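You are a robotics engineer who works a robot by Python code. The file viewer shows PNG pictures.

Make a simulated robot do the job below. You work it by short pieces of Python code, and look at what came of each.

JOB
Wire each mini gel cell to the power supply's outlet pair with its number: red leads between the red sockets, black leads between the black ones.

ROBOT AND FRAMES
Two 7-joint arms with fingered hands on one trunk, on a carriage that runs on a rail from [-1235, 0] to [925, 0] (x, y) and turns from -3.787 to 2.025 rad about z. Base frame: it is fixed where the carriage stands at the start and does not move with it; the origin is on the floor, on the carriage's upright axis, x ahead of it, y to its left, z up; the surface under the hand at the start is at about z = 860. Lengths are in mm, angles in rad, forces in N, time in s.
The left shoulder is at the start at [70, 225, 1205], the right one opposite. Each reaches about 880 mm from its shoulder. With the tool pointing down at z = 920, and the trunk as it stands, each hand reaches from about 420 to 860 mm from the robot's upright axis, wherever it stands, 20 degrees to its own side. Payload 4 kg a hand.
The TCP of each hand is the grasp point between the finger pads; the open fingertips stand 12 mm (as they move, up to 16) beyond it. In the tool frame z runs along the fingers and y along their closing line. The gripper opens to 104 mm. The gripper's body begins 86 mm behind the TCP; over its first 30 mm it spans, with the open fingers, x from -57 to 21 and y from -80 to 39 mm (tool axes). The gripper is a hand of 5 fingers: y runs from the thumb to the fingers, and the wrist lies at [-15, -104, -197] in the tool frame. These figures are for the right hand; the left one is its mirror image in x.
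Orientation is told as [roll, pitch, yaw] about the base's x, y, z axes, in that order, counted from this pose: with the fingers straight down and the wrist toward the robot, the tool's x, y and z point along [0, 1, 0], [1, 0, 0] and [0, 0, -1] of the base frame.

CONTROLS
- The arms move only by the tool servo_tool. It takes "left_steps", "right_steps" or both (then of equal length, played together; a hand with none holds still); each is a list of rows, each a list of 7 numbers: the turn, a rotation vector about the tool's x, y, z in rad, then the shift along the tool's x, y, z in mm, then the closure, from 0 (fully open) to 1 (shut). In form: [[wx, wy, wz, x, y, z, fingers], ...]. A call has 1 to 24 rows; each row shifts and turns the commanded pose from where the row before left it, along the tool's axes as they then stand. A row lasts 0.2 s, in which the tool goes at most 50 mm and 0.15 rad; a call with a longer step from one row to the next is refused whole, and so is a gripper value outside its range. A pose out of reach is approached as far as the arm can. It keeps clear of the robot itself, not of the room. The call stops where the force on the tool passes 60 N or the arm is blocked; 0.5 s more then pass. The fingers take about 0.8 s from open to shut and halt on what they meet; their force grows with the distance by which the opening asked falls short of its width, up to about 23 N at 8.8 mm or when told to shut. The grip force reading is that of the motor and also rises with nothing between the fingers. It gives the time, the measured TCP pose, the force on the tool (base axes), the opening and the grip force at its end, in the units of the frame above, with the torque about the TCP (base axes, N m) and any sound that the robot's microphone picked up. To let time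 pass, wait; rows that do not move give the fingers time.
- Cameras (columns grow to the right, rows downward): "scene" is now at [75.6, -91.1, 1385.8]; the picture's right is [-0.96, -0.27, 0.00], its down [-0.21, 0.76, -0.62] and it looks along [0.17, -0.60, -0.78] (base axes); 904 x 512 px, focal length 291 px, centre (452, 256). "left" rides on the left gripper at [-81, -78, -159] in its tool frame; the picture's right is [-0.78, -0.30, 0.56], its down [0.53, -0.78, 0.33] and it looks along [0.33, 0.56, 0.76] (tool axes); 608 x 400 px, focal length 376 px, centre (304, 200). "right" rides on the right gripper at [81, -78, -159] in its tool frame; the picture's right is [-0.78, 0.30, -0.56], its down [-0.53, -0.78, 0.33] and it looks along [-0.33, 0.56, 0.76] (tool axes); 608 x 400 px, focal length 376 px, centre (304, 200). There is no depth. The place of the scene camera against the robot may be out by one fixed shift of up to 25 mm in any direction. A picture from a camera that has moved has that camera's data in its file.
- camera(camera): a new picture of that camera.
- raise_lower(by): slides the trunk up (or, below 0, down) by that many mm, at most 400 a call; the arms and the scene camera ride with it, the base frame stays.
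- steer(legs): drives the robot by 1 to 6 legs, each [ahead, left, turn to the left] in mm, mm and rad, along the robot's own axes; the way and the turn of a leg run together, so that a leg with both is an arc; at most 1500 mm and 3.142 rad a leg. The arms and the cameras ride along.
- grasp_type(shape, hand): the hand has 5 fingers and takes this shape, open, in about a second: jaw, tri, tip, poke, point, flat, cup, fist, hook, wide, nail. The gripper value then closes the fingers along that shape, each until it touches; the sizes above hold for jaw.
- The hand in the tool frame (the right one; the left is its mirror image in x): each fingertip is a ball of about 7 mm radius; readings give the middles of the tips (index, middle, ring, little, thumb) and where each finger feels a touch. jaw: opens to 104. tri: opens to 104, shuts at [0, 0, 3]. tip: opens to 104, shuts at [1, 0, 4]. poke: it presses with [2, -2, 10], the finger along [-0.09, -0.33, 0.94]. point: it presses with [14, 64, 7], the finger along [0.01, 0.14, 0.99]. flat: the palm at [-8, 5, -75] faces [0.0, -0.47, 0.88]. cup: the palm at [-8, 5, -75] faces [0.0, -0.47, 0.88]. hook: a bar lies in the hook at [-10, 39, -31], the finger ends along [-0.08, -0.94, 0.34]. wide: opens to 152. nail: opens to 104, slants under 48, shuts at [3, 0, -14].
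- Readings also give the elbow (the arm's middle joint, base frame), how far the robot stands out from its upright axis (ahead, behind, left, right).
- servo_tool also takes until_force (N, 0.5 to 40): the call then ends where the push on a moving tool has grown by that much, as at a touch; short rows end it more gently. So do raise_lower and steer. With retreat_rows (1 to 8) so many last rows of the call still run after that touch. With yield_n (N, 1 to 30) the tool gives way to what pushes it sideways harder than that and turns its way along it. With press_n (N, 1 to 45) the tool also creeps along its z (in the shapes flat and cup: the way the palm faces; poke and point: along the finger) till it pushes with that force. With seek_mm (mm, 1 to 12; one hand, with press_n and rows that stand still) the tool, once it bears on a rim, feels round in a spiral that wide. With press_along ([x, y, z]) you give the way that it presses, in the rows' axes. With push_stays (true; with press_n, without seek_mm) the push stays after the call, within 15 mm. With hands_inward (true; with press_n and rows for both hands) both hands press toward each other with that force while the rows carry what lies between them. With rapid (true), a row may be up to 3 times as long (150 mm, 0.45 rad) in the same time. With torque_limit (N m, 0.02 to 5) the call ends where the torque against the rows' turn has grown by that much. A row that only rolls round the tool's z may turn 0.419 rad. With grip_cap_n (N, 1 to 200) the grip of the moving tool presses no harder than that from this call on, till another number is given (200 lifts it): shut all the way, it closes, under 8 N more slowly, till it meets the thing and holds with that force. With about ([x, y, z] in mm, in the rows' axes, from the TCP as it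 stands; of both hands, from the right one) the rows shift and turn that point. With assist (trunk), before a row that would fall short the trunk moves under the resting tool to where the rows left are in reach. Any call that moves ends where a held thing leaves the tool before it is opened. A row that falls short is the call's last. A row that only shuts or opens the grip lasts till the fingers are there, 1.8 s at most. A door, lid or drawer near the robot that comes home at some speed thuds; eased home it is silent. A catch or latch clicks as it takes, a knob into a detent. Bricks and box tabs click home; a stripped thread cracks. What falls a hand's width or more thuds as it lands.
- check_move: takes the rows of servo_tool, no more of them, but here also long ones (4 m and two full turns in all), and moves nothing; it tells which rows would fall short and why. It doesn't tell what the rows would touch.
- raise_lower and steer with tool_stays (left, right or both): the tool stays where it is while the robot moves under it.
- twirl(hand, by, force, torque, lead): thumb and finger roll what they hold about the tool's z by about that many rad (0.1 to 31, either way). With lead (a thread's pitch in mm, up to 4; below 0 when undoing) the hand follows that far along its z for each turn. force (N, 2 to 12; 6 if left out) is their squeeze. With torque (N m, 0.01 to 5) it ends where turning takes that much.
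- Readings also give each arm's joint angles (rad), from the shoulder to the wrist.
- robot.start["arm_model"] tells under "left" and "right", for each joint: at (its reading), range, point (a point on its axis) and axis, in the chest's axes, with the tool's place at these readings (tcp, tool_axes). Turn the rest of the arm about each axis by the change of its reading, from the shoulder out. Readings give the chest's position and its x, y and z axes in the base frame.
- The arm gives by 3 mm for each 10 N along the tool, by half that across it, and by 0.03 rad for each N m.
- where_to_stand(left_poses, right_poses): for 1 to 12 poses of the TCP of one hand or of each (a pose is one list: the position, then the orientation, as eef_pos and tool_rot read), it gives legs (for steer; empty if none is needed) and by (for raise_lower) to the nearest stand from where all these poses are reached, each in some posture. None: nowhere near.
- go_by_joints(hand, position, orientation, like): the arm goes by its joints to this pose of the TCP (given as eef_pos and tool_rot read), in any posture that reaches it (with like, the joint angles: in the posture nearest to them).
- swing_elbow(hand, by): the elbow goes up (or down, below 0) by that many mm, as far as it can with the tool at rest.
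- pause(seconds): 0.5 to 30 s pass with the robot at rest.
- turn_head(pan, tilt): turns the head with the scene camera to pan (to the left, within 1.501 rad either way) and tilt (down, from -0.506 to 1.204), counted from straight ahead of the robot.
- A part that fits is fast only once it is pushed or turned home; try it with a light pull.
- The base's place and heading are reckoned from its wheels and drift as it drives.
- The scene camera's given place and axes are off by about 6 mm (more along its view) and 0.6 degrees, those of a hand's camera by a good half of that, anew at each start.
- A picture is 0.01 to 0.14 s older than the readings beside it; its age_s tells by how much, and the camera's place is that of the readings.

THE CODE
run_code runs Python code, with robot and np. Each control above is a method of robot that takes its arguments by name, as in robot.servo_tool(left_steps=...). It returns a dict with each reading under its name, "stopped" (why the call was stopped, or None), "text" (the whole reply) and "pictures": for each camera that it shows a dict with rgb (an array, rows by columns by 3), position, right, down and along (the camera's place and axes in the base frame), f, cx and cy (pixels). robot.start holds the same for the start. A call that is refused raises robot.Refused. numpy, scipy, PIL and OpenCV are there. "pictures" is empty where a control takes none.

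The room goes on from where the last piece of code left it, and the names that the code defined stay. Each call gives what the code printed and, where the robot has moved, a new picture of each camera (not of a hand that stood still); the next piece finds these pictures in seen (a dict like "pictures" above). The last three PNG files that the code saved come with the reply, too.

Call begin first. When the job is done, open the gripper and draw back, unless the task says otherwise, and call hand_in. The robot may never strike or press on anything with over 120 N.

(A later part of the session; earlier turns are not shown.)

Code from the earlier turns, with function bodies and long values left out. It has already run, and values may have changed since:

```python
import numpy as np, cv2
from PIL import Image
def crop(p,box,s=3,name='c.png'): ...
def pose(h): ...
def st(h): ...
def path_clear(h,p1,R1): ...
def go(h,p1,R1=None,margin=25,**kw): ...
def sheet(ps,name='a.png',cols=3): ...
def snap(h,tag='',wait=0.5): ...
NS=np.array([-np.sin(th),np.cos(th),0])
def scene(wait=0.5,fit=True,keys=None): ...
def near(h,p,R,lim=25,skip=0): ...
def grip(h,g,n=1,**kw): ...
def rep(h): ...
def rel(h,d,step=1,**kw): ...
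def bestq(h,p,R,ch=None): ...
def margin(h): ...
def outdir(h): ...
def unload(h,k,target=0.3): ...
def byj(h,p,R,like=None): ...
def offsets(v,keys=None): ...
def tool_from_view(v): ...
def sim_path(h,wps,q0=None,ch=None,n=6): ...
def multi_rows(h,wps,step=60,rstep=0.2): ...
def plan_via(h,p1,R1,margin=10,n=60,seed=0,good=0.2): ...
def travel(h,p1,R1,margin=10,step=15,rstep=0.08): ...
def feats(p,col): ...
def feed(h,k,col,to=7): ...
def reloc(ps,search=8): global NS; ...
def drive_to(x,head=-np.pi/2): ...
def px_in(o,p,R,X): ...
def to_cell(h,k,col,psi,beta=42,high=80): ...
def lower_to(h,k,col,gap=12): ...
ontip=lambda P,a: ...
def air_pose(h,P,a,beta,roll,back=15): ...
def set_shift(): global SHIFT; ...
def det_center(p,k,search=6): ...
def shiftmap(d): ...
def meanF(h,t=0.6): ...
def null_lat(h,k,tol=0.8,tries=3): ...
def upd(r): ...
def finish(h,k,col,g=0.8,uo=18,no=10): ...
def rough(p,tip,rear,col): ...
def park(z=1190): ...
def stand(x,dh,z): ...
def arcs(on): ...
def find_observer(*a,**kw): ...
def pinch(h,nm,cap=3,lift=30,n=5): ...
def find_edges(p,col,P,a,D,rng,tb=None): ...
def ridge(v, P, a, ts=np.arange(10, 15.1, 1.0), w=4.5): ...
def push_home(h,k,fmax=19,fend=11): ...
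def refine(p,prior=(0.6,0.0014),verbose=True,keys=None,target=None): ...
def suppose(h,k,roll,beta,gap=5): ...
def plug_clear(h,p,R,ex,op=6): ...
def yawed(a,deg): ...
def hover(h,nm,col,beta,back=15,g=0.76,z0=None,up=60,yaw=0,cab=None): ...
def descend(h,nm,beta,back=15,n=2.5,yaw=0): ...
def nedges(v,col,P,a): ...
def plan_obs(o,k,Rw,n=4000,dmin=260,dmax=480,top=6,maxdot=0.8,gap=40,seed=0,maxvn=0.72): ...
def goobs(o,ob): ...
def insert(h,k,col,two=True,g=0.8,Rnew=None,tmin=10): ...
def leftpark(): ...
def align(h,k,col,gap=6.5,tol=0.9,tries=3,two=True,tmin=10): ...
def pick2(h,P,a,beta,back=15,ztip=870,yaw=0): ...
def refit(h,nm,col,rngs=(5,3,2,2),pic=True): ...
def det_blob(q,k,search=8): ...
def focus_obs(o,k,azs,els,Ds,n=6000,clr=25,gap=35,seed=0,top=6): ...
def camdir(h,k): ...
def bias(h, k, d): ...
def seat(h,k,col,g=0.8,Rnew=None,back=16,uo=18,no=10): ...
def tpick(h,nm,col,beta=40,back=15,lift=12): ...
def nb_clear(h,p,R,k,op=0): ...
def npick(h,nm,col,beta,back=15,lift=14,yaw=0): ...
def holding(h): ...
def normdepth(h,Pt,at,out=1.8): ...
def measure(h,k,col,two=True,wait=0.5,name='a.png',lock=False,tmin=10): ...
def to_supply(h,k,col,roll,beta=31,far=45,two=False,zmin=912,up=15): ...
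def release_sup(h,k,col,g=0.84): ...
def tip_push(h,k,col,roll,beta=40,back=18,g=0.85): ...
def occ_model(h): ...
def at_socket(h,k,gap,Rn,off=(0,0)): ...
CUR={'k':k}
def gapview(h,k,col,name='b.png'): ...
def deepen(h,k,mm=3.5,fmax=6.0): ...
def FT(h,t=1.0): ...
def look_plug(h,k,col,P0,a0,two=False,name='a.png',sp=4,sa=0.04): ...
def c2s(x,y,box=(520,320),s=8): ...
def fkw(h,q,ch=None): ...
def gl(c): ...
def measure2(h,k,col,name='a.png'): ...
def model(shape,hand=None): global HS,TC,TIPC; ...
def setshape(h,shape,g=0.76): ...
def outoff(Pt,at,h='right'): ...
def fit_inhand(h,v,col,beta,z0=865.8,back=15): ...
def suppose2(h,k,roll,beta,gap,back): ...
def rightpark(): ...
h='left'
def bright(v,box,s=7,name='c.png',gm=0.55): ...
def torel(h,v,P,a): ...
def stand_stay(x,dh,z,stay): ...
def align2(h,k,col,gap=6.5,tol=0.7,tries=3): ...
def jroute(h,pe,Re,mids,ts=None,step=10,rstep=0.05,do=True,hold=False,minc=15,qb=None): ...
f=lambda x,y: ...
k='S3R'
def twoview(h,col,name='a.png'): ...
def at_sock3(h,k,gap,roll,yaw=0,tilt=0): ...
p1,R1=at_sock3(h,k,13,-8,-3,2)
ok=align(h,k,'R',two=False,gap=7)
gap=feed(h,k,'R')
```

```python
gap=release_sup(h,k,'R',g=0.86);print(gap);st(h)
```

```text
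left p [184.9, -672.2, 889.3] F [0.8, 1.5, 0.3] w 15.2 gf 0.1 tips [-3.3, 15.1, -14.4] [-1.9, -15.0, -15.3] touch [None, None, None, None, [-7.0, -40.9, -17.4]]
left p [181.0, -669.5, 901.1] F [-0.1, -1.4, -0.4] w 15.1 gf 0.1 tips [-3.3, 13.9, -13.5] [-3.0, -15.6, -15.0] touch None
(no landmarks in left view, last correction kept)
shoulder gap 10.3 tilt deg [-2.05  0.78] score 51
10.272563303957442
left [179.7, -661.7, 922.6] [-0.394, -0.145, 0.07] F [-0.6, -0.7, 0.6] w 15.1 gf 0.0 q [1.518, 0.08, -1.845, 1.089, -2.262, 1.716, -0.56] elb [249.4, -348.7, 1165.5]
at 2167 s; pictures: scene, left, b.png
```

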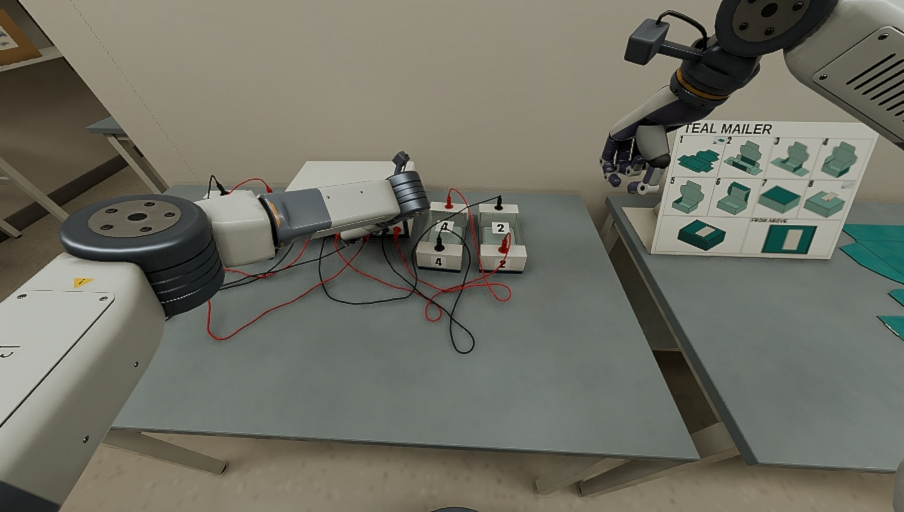

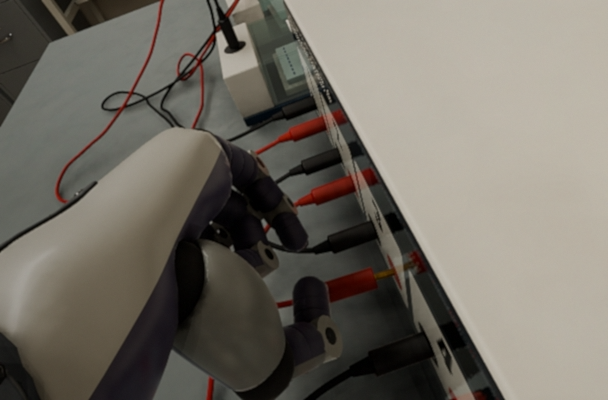

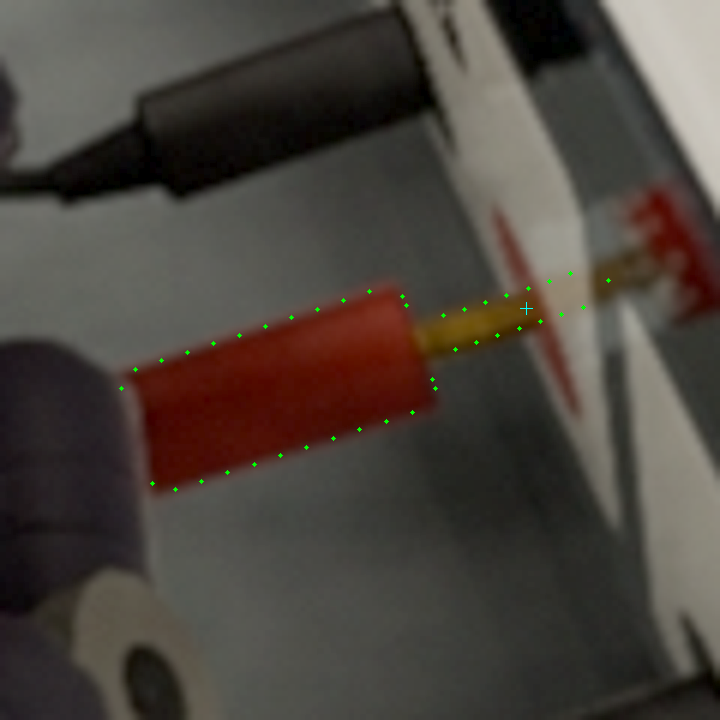

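```python
P,a=CUR['P'];CUR['P']=(P+NS*1.0,a)
model('tip','left')
for roll in (-8,-10,-12,-14):
    x=suppose2(h,k,roll,40,0,20);print(roll,nb_clear(h,*x,k,0),{kk:vv for kk,vv in near(h,*x,lim=28,skip=2).items() if not kk.startswith('plugS')},round(bestq(h,*x)[0],2))
model('nail','left')
ok=tip_push(h,k,'R',-12,beta=40,back=20);print(ok)
```

```text
-8 {'S4B': (4.0, 7), 'S3B': (1.9, 25)} {'supply': (20, 2)} 0.42
-10 {'S4B': (3.3, 7), 'S3B': (2.6, 25)} {'supply': (20, 2)} 0.41
-12 {'S4B': (2.7, 7), 'S3B': (3.3, 25)} {'supply': (20, 2)} 0.41
-14 {'S4B': (2.0, 7), 'S3B': (3.6, 0)} {'supply': (20, 2)} 0.4
left p [172.9, -618.1, 992.4] F [0.4, -0.1, -0.8] w 17.4 gf 0.0 tips [-0.9, 12.5, 4.0] [0.2, -15.5, 2.2] touch None
{'S4B': (5.3, 7), 'S3B': (1.7, 0)} {'S4B': (3.5, 7), 'S3B': (2.3, 0)} {'plugS4B': (6, 7), 'plugS3B': (2, 0)}
(no landmarks in left view)
shoulder gap 12.3 tilt deg [-1.89 -0.05] score 40
left p [177.7, -668.5, 900.7] F [-0.6, -0.6, -0.5] w 17.0 gf 0.1 tips [-0.7, 14.5, 4.5] [0.1, -15.3, 3.6] touch None
centre err [ 0.16 -0.48 -0.84]
left p [177.6, -668.2, 903.4] F [0.1, -0.5, 1.1] w 11.7 gf 7.3 tips [0.1, 9.3, 3.1] [-0.5, -11.7, 1.7] touch [[-0.6, 4.9, 4.4], None, None, None, [0.4, -7.4, 4.6]]
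left p [177.6, -668.1, 903.5] F [1.2, -0.3, -0.4] w 7.8 gf 23.2 tips [-0.7, 7.7, 2.7] [-1.0, -10.3, 2.0] touch [[-0.7, 5.1, 4.8], None, None, None, [0.1, -6.0, 2.7]]
   gap 8.9 F 3.0 lat [0.88 0.29] gf 22.6 snap False
   gap 8.4 F 3.0 lat [0.4  0.44] gf 22.3 snap False
   gap 5.8 F 6.1 lat [0.07 0.98] gf 22.9 snap False
   gap 5.8 F 7.5 lat [-0.16  0.85] gf 22.8 snap False
   gap 5.0 F 9.5 lat [0.83 0.73] gf 23.4 snap False
   gap 4.5 F 10.6 lat [0.07 1.12] gf 22.7 snap False
SOUND heard: snap
    ['heard: snap']
   gap 0.9 F 8.1 lat [-0.17  0.24] gf 22.9 snap True
   gap 0.6 F 11.1 lat [-0.22 -0.11] gf 22.8 snap True
   gap -0.7 F 12.7 lat [-0.59  0.75] gf 23.0 snap True
snapped True (np.float64(0.4), 6, np.float64(1.606))
unload [(13.4, 21.7), (7.8, 23.6), (2.7, 24.6), (2.8, 24.6), (2.3, 24.5), (-0.0, 24.9)]
(no landmarks in left view)
True
at 2206 s; pictures: scene, left, b.png, f.png
```

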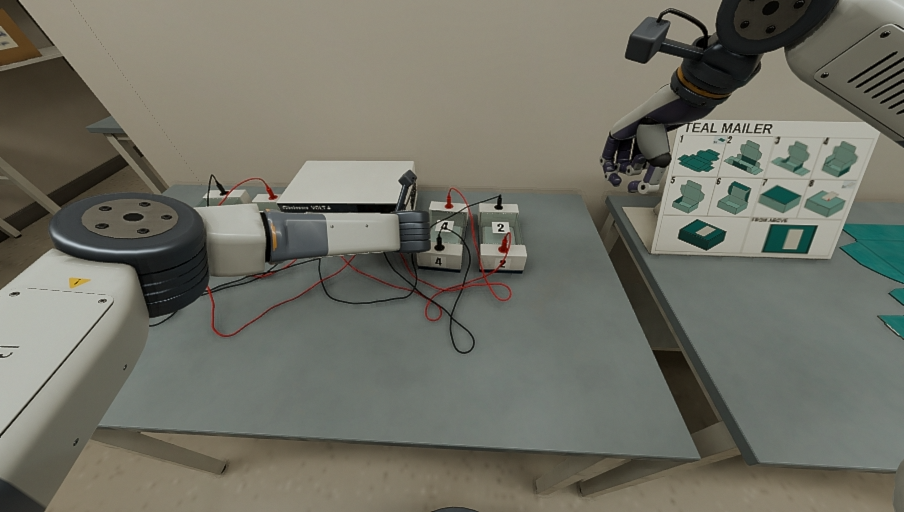

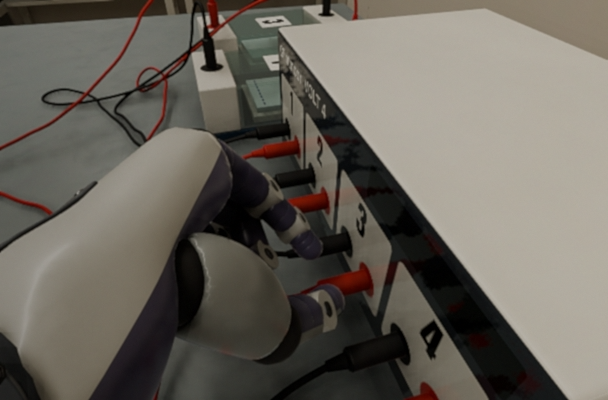

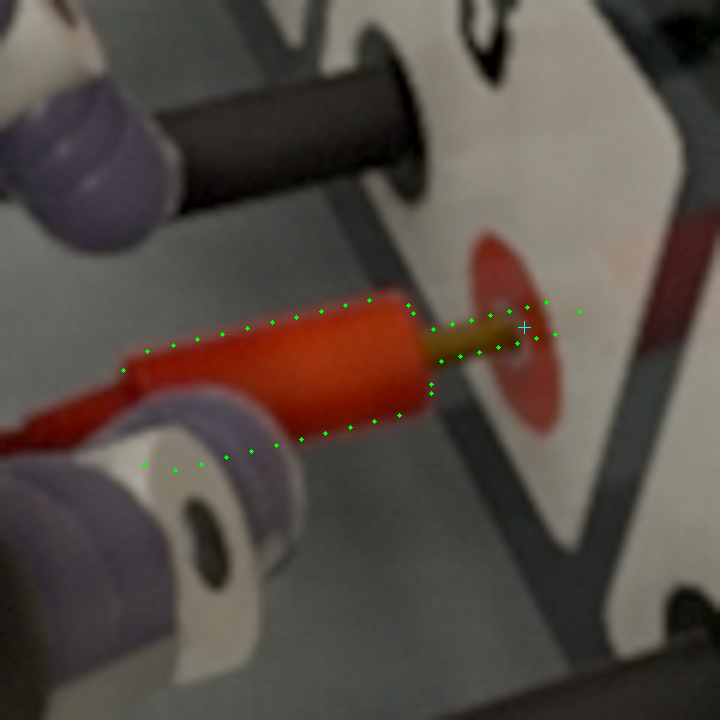

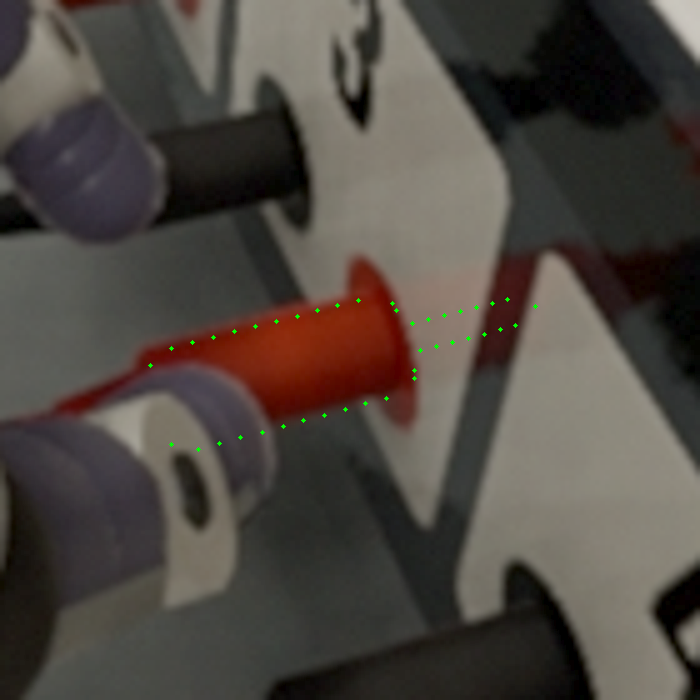

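```python
rel(h,NS*20+np.array([0,0,55]),step=10);rep(h)
v=snap(h);ims=[v['rgb']]
p,R=pose(h);r=go(h,p+np.array([70,15,25]),margin=10,step=15)
v=snap(h);ims.append(v['rgb'])
sheet([np.array(Image.fromarray((255*(im/255.)**0.75).astype(np.uint8)).resize((1216,800),Image.BICUBIC)) for im in ims],'a.png',cols=1)
r=go(h,pose(h)[0]+np.array([40,80,80]),margin=15,step=25);leftpark()
sc=scene();crop(sc,(130,140,560,380),s=4)
```

```text
left p [174.9, -649.3, 977.3] F [-0.8, 0.3, 0.0] w 17.0 gf 0.1 tips [-0.5, 14.8, 3.4] [-0.7, -15.7, 3.0] touch None
path score 0.36 via []
left [354.6, -387.3, 1128.7] [-0.006, 0.301, -1.351] F [0.2, -0.4, -1.3] w 17.0 gf 0.1 q [2.297, 1.201, -1.948, 1.927, -1.447, 1.501, -2.443] elb [491.8, -60.4, 1276.5]
scene fit 15 0.08 [-2.59 -0.62 -2.15]
at 2215 s; pictures: scene, left, a.png, c.png
```

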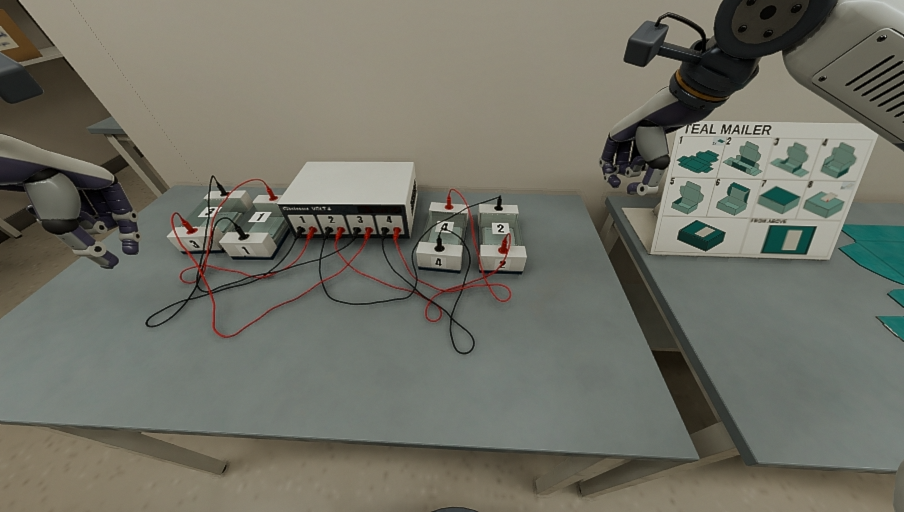

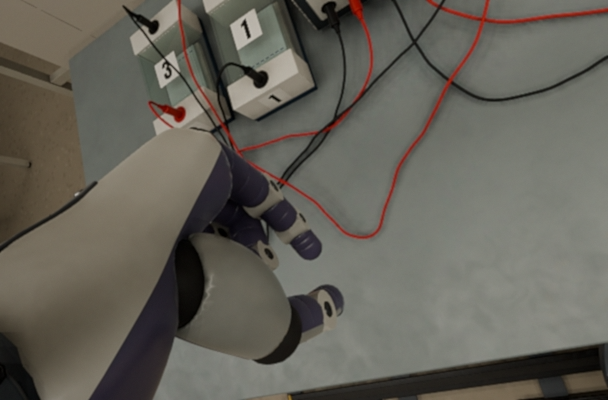

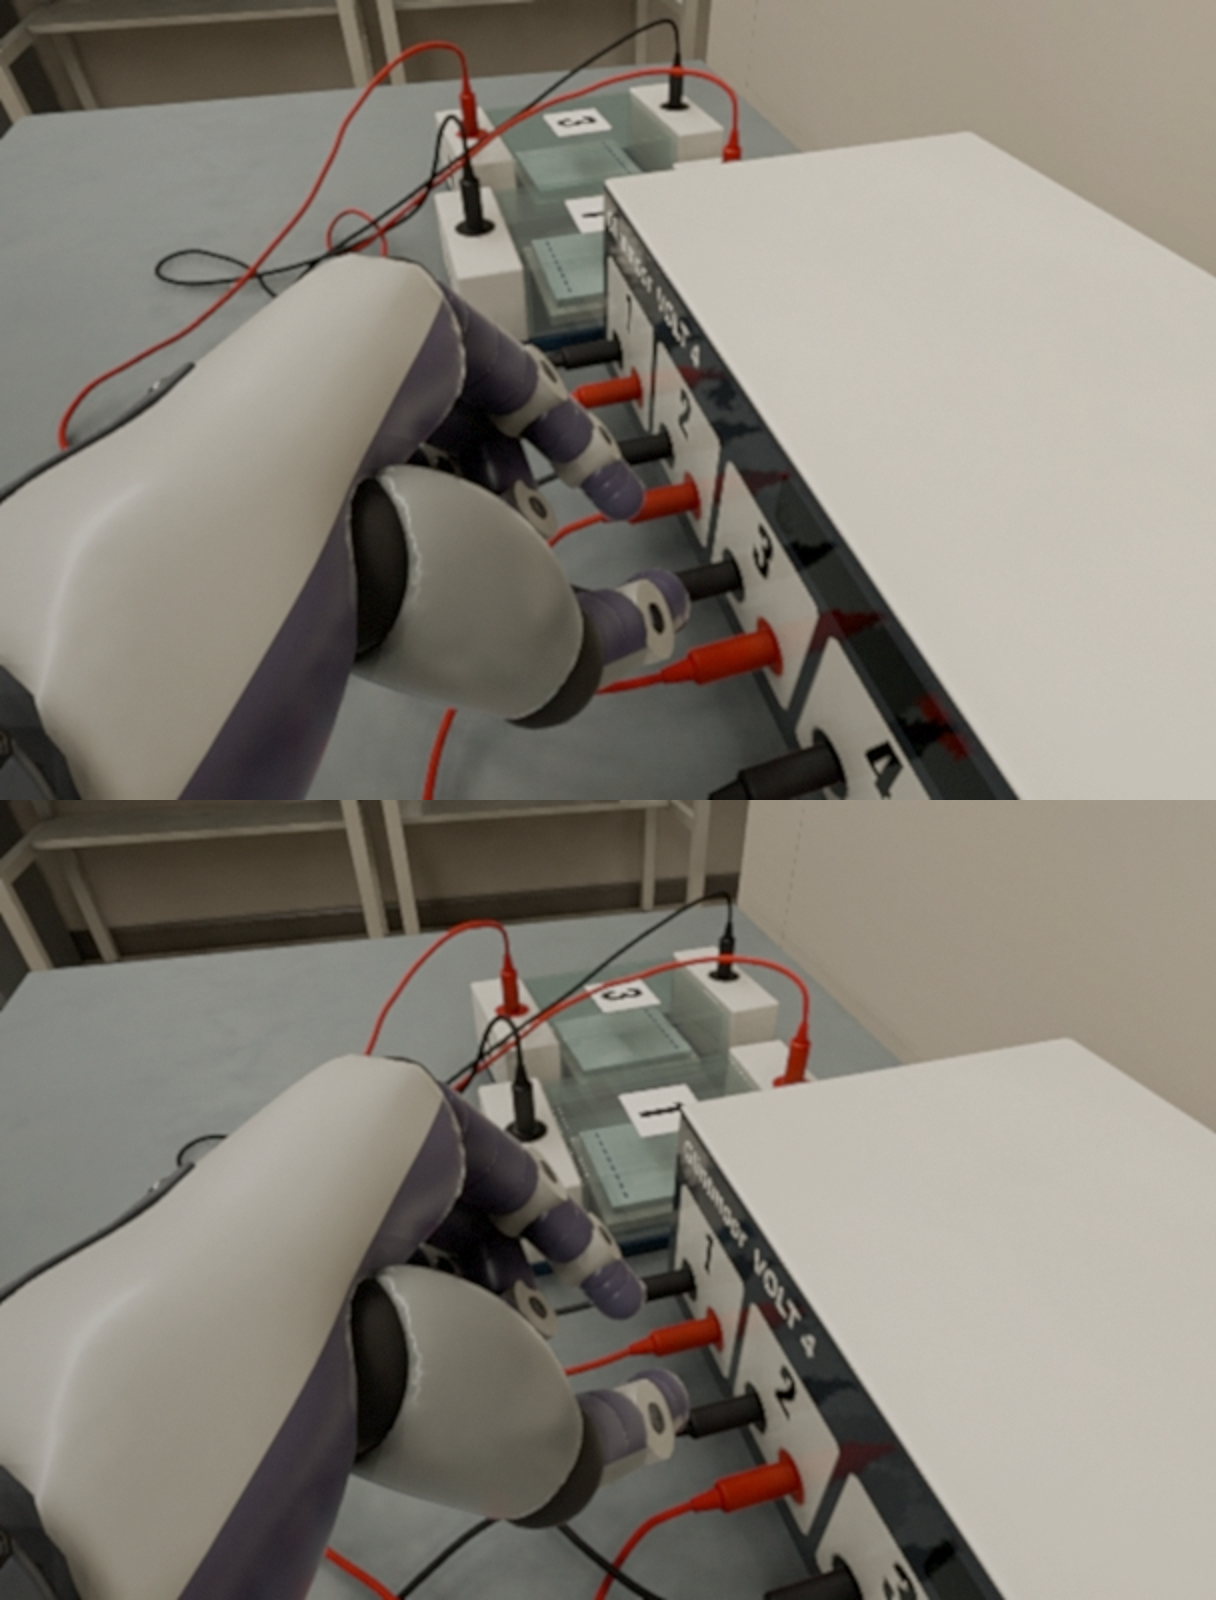

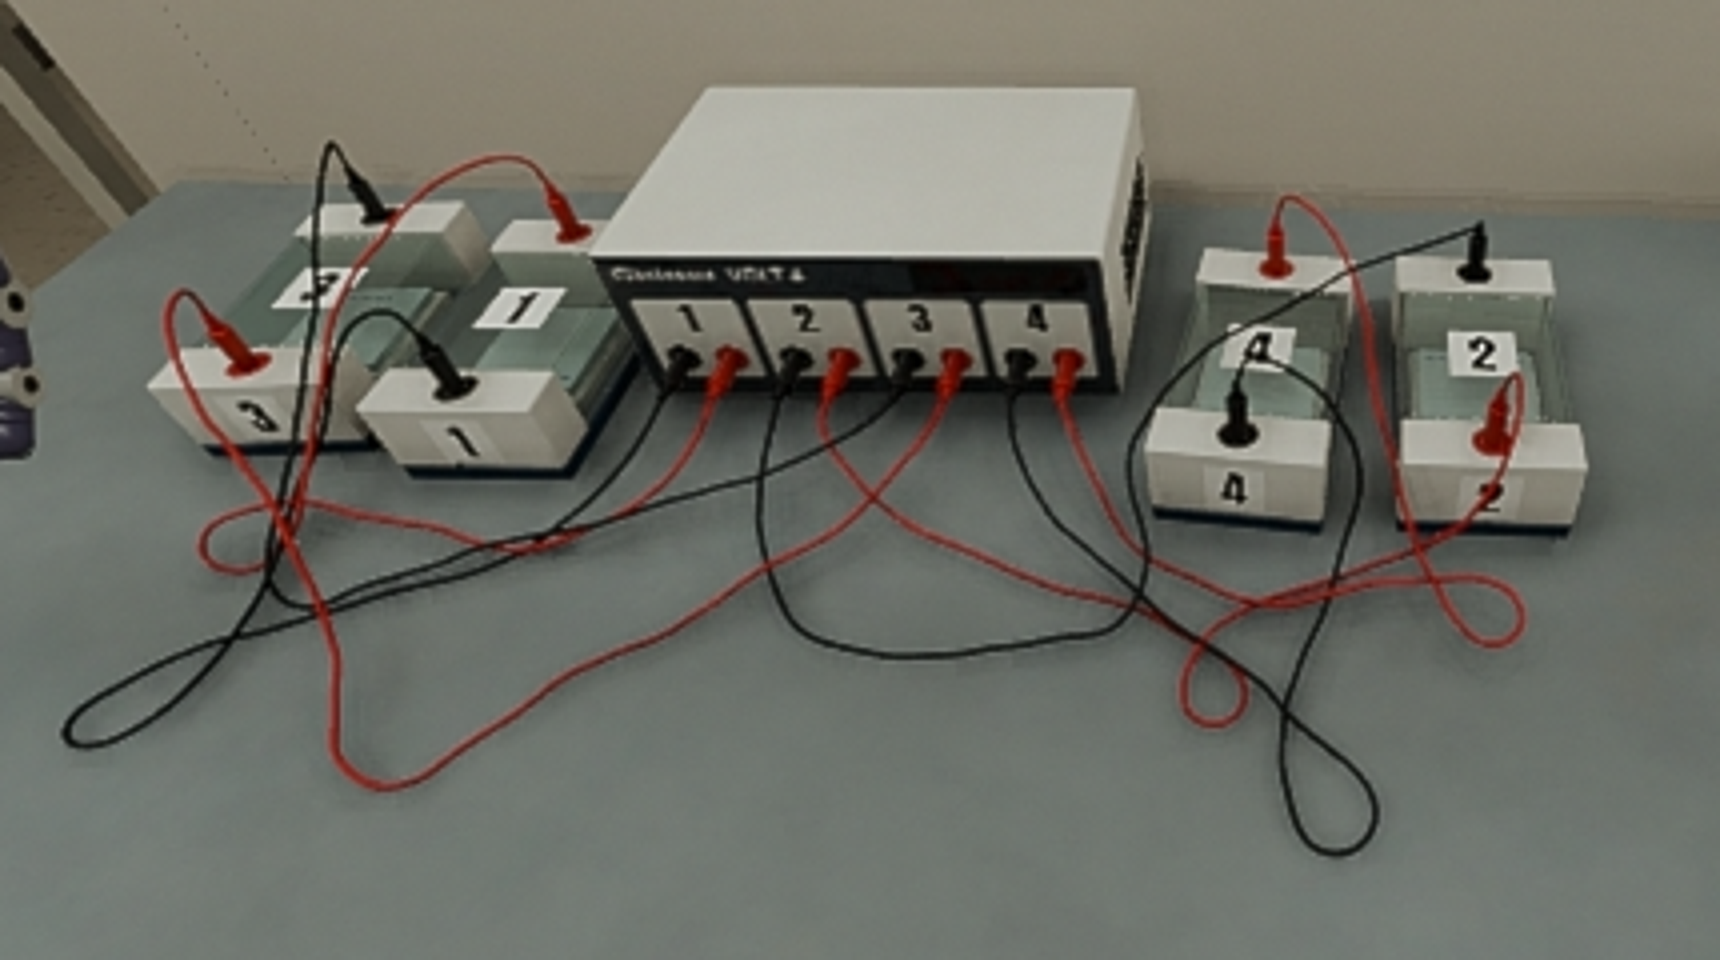

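```python
model('nail','right')
p,R=pose('right');pa,Ra=pick2('right',np.array([40,-500,865.8]),np.array([.8,-.6,0]),30,15,870);pa[2]=1050
arcs(True)
try:r=travel('right',pa,Ra,margin=30,step=30,rstep=0.12)
finally:arcs(False)
v=snap('right');Image.fromarray((255*(v['rgb']/255.)**0.75).astype(np.uint8)).resize((1520,1000),Image.BICUBIC).save('a.png')
r=rightpark()
for hh in ('left','right'):
    grip(hh,0.0,5);st(hh)
upd(robot.pause(seconds=5))
sc=scene();crop(sc,(130,140,560,380),s=4)
```

```text
path score 0.26 via []
path score 0.26 via []
right [-285.4, -529.9, 1130.0] [0.004, 0.297, -1.344] F [1.0, -0.7, -0.3] w 21.9 gf 0.0 q [1.812, 1.216, -1.354, 1.934, 1.581, -1.689, 0.714] elb [-546.6, -314.7, 1226.6]
left [354.7, -387.3, 1128.6] [-0.005, 0.301, -1.349] F [0.2, 0.8, 1.0] w 90.9 gf 0.1 q [2.299, 1.199, -1.948, 1.925, -1.445, 1.501, -2.442] elb [494.0, -57.4, 1278.4]
right [-285.5, -530.4, 1129.9] [0.002, 0.299, -1.347] F [-0.8, 0.0, -0.2] w 91.9 gf 0.0 q [1.813, 1.213, -1.356, 1.932, 1.58, -1.691, 0.714] elb [-546.8, -317.3, 1225.9]
scene fit 15 0.08 [-2.54 -0.94 -1.86]
at 2239 s; pictures: scene, right, left, a.png, c.png
```

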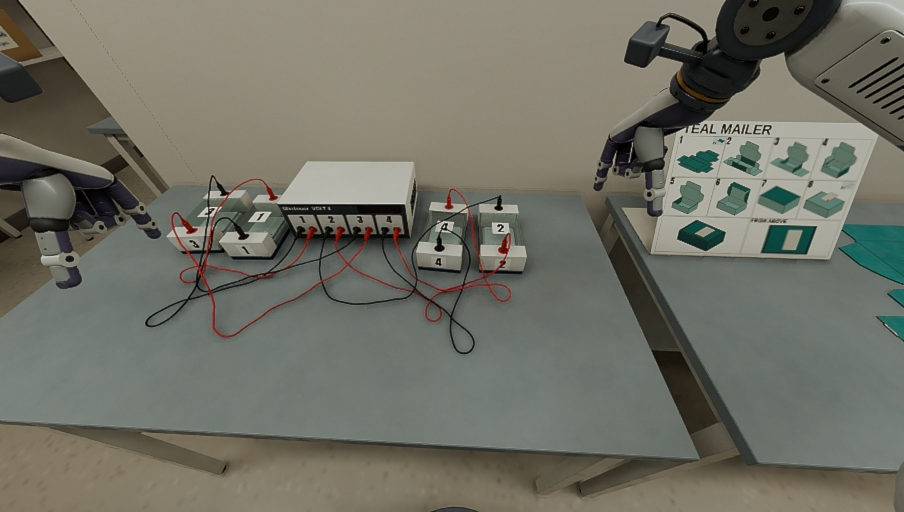

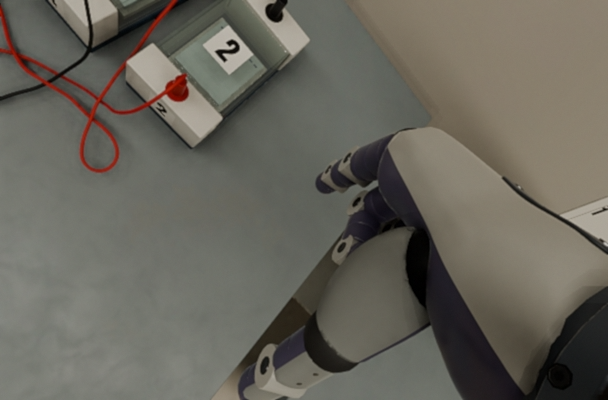

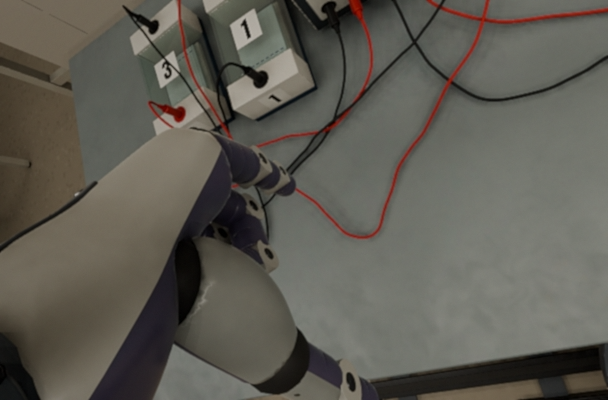

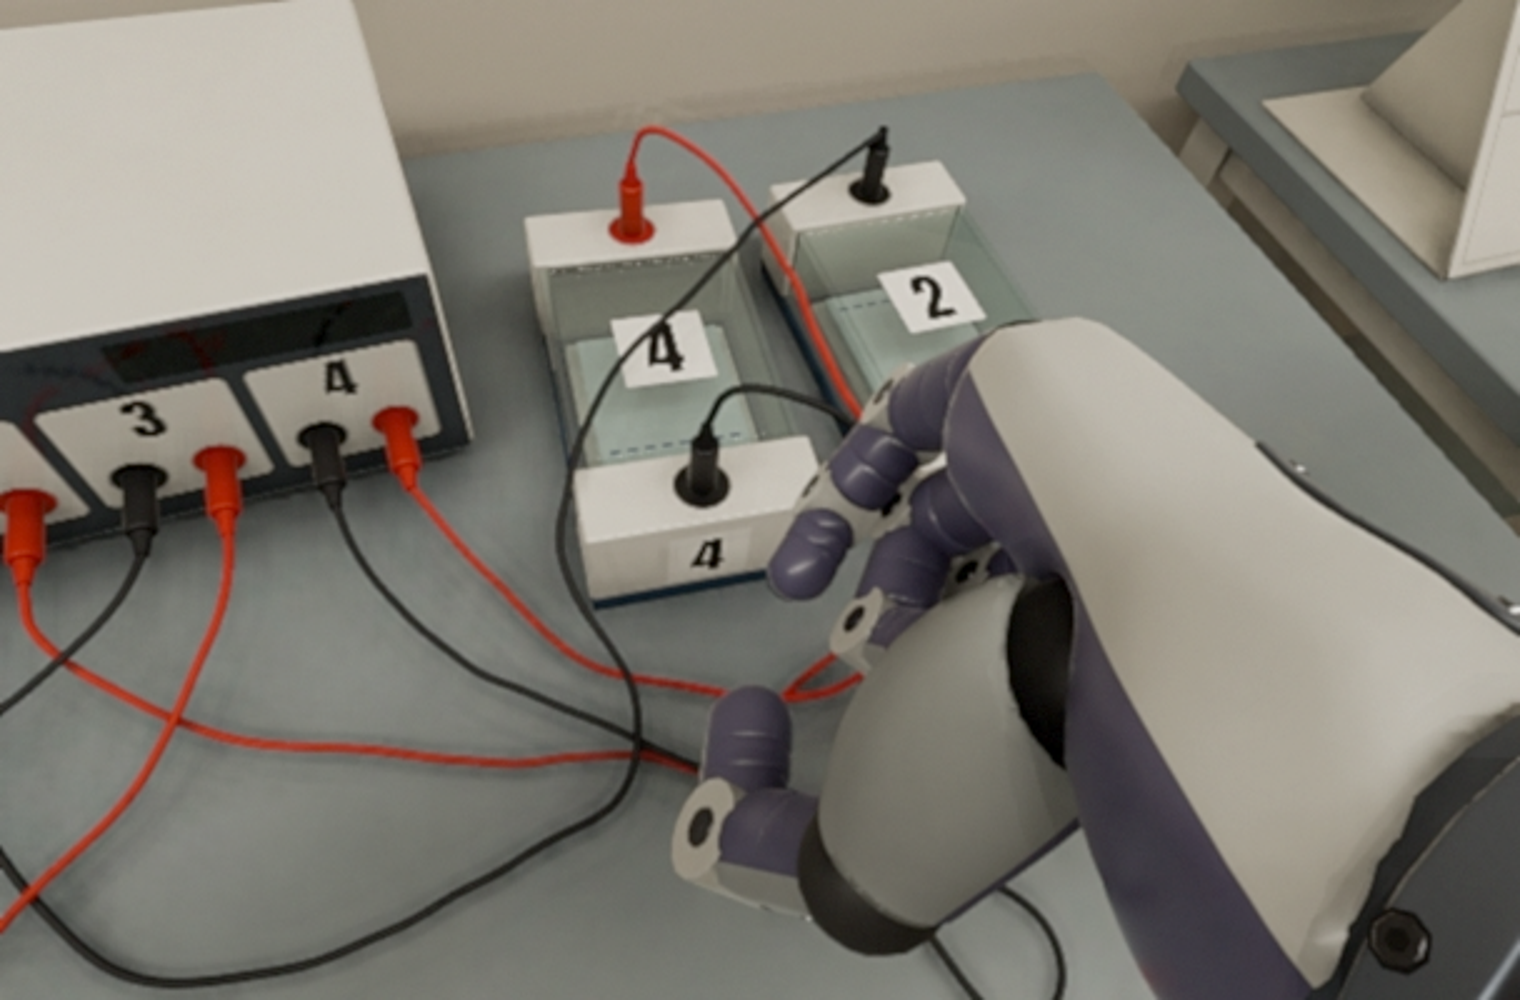

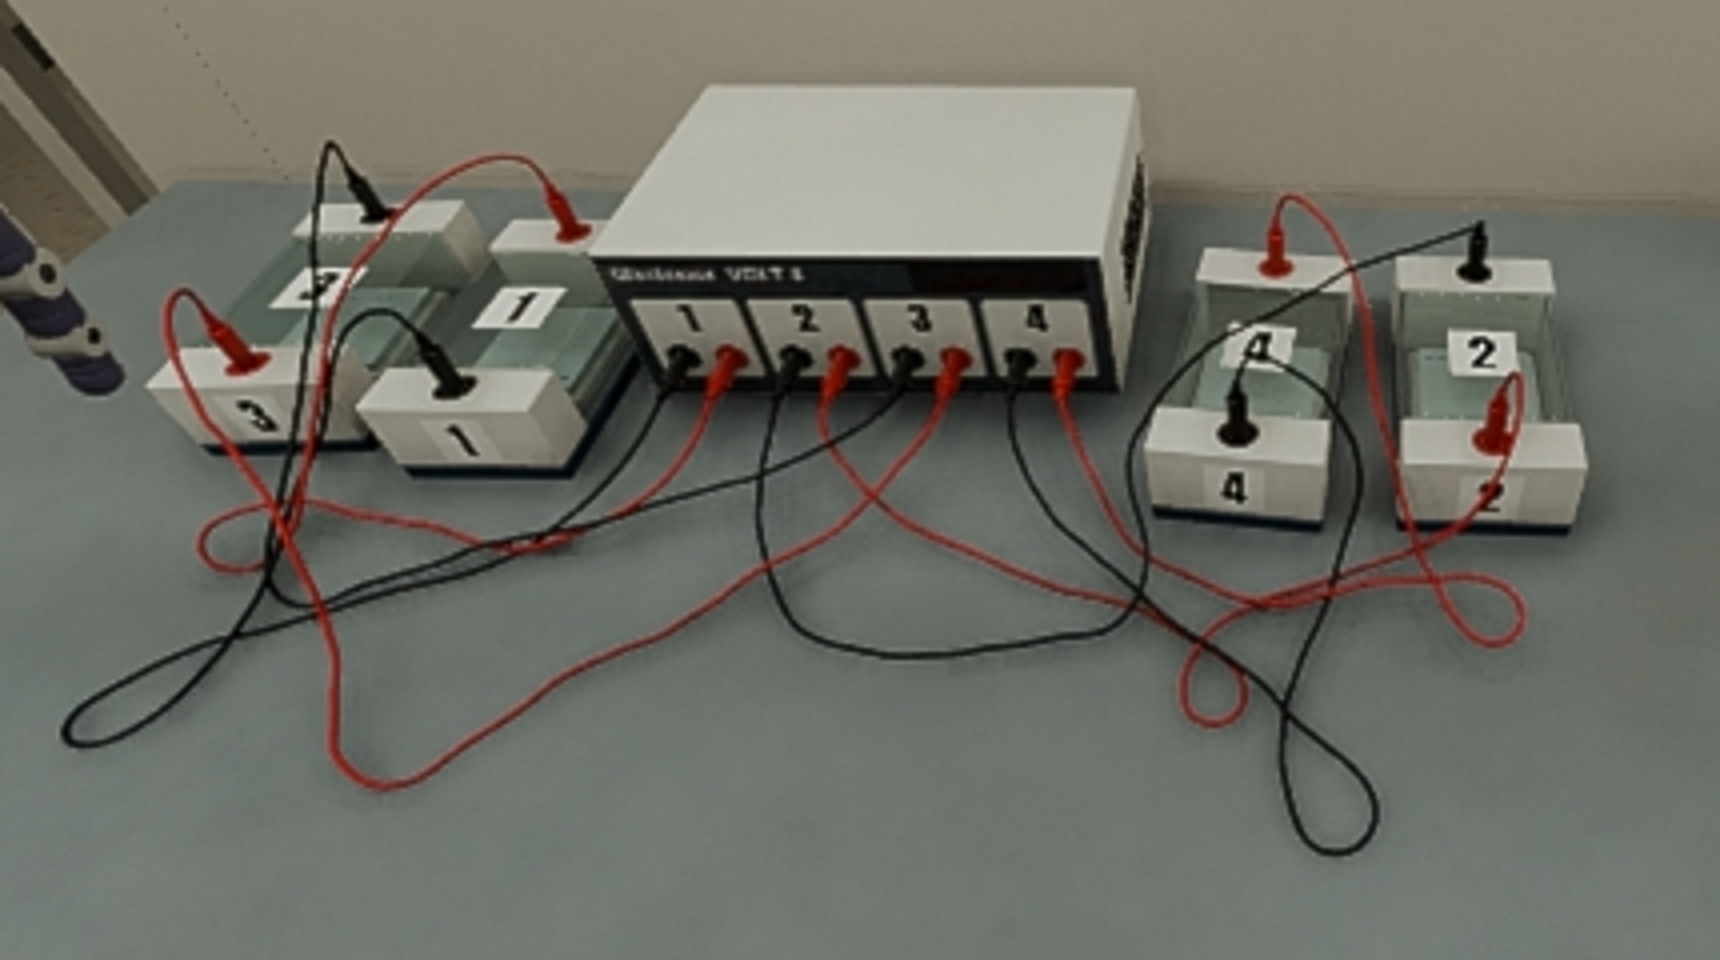

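Request:
hand_in()

```text
Handed in.
```

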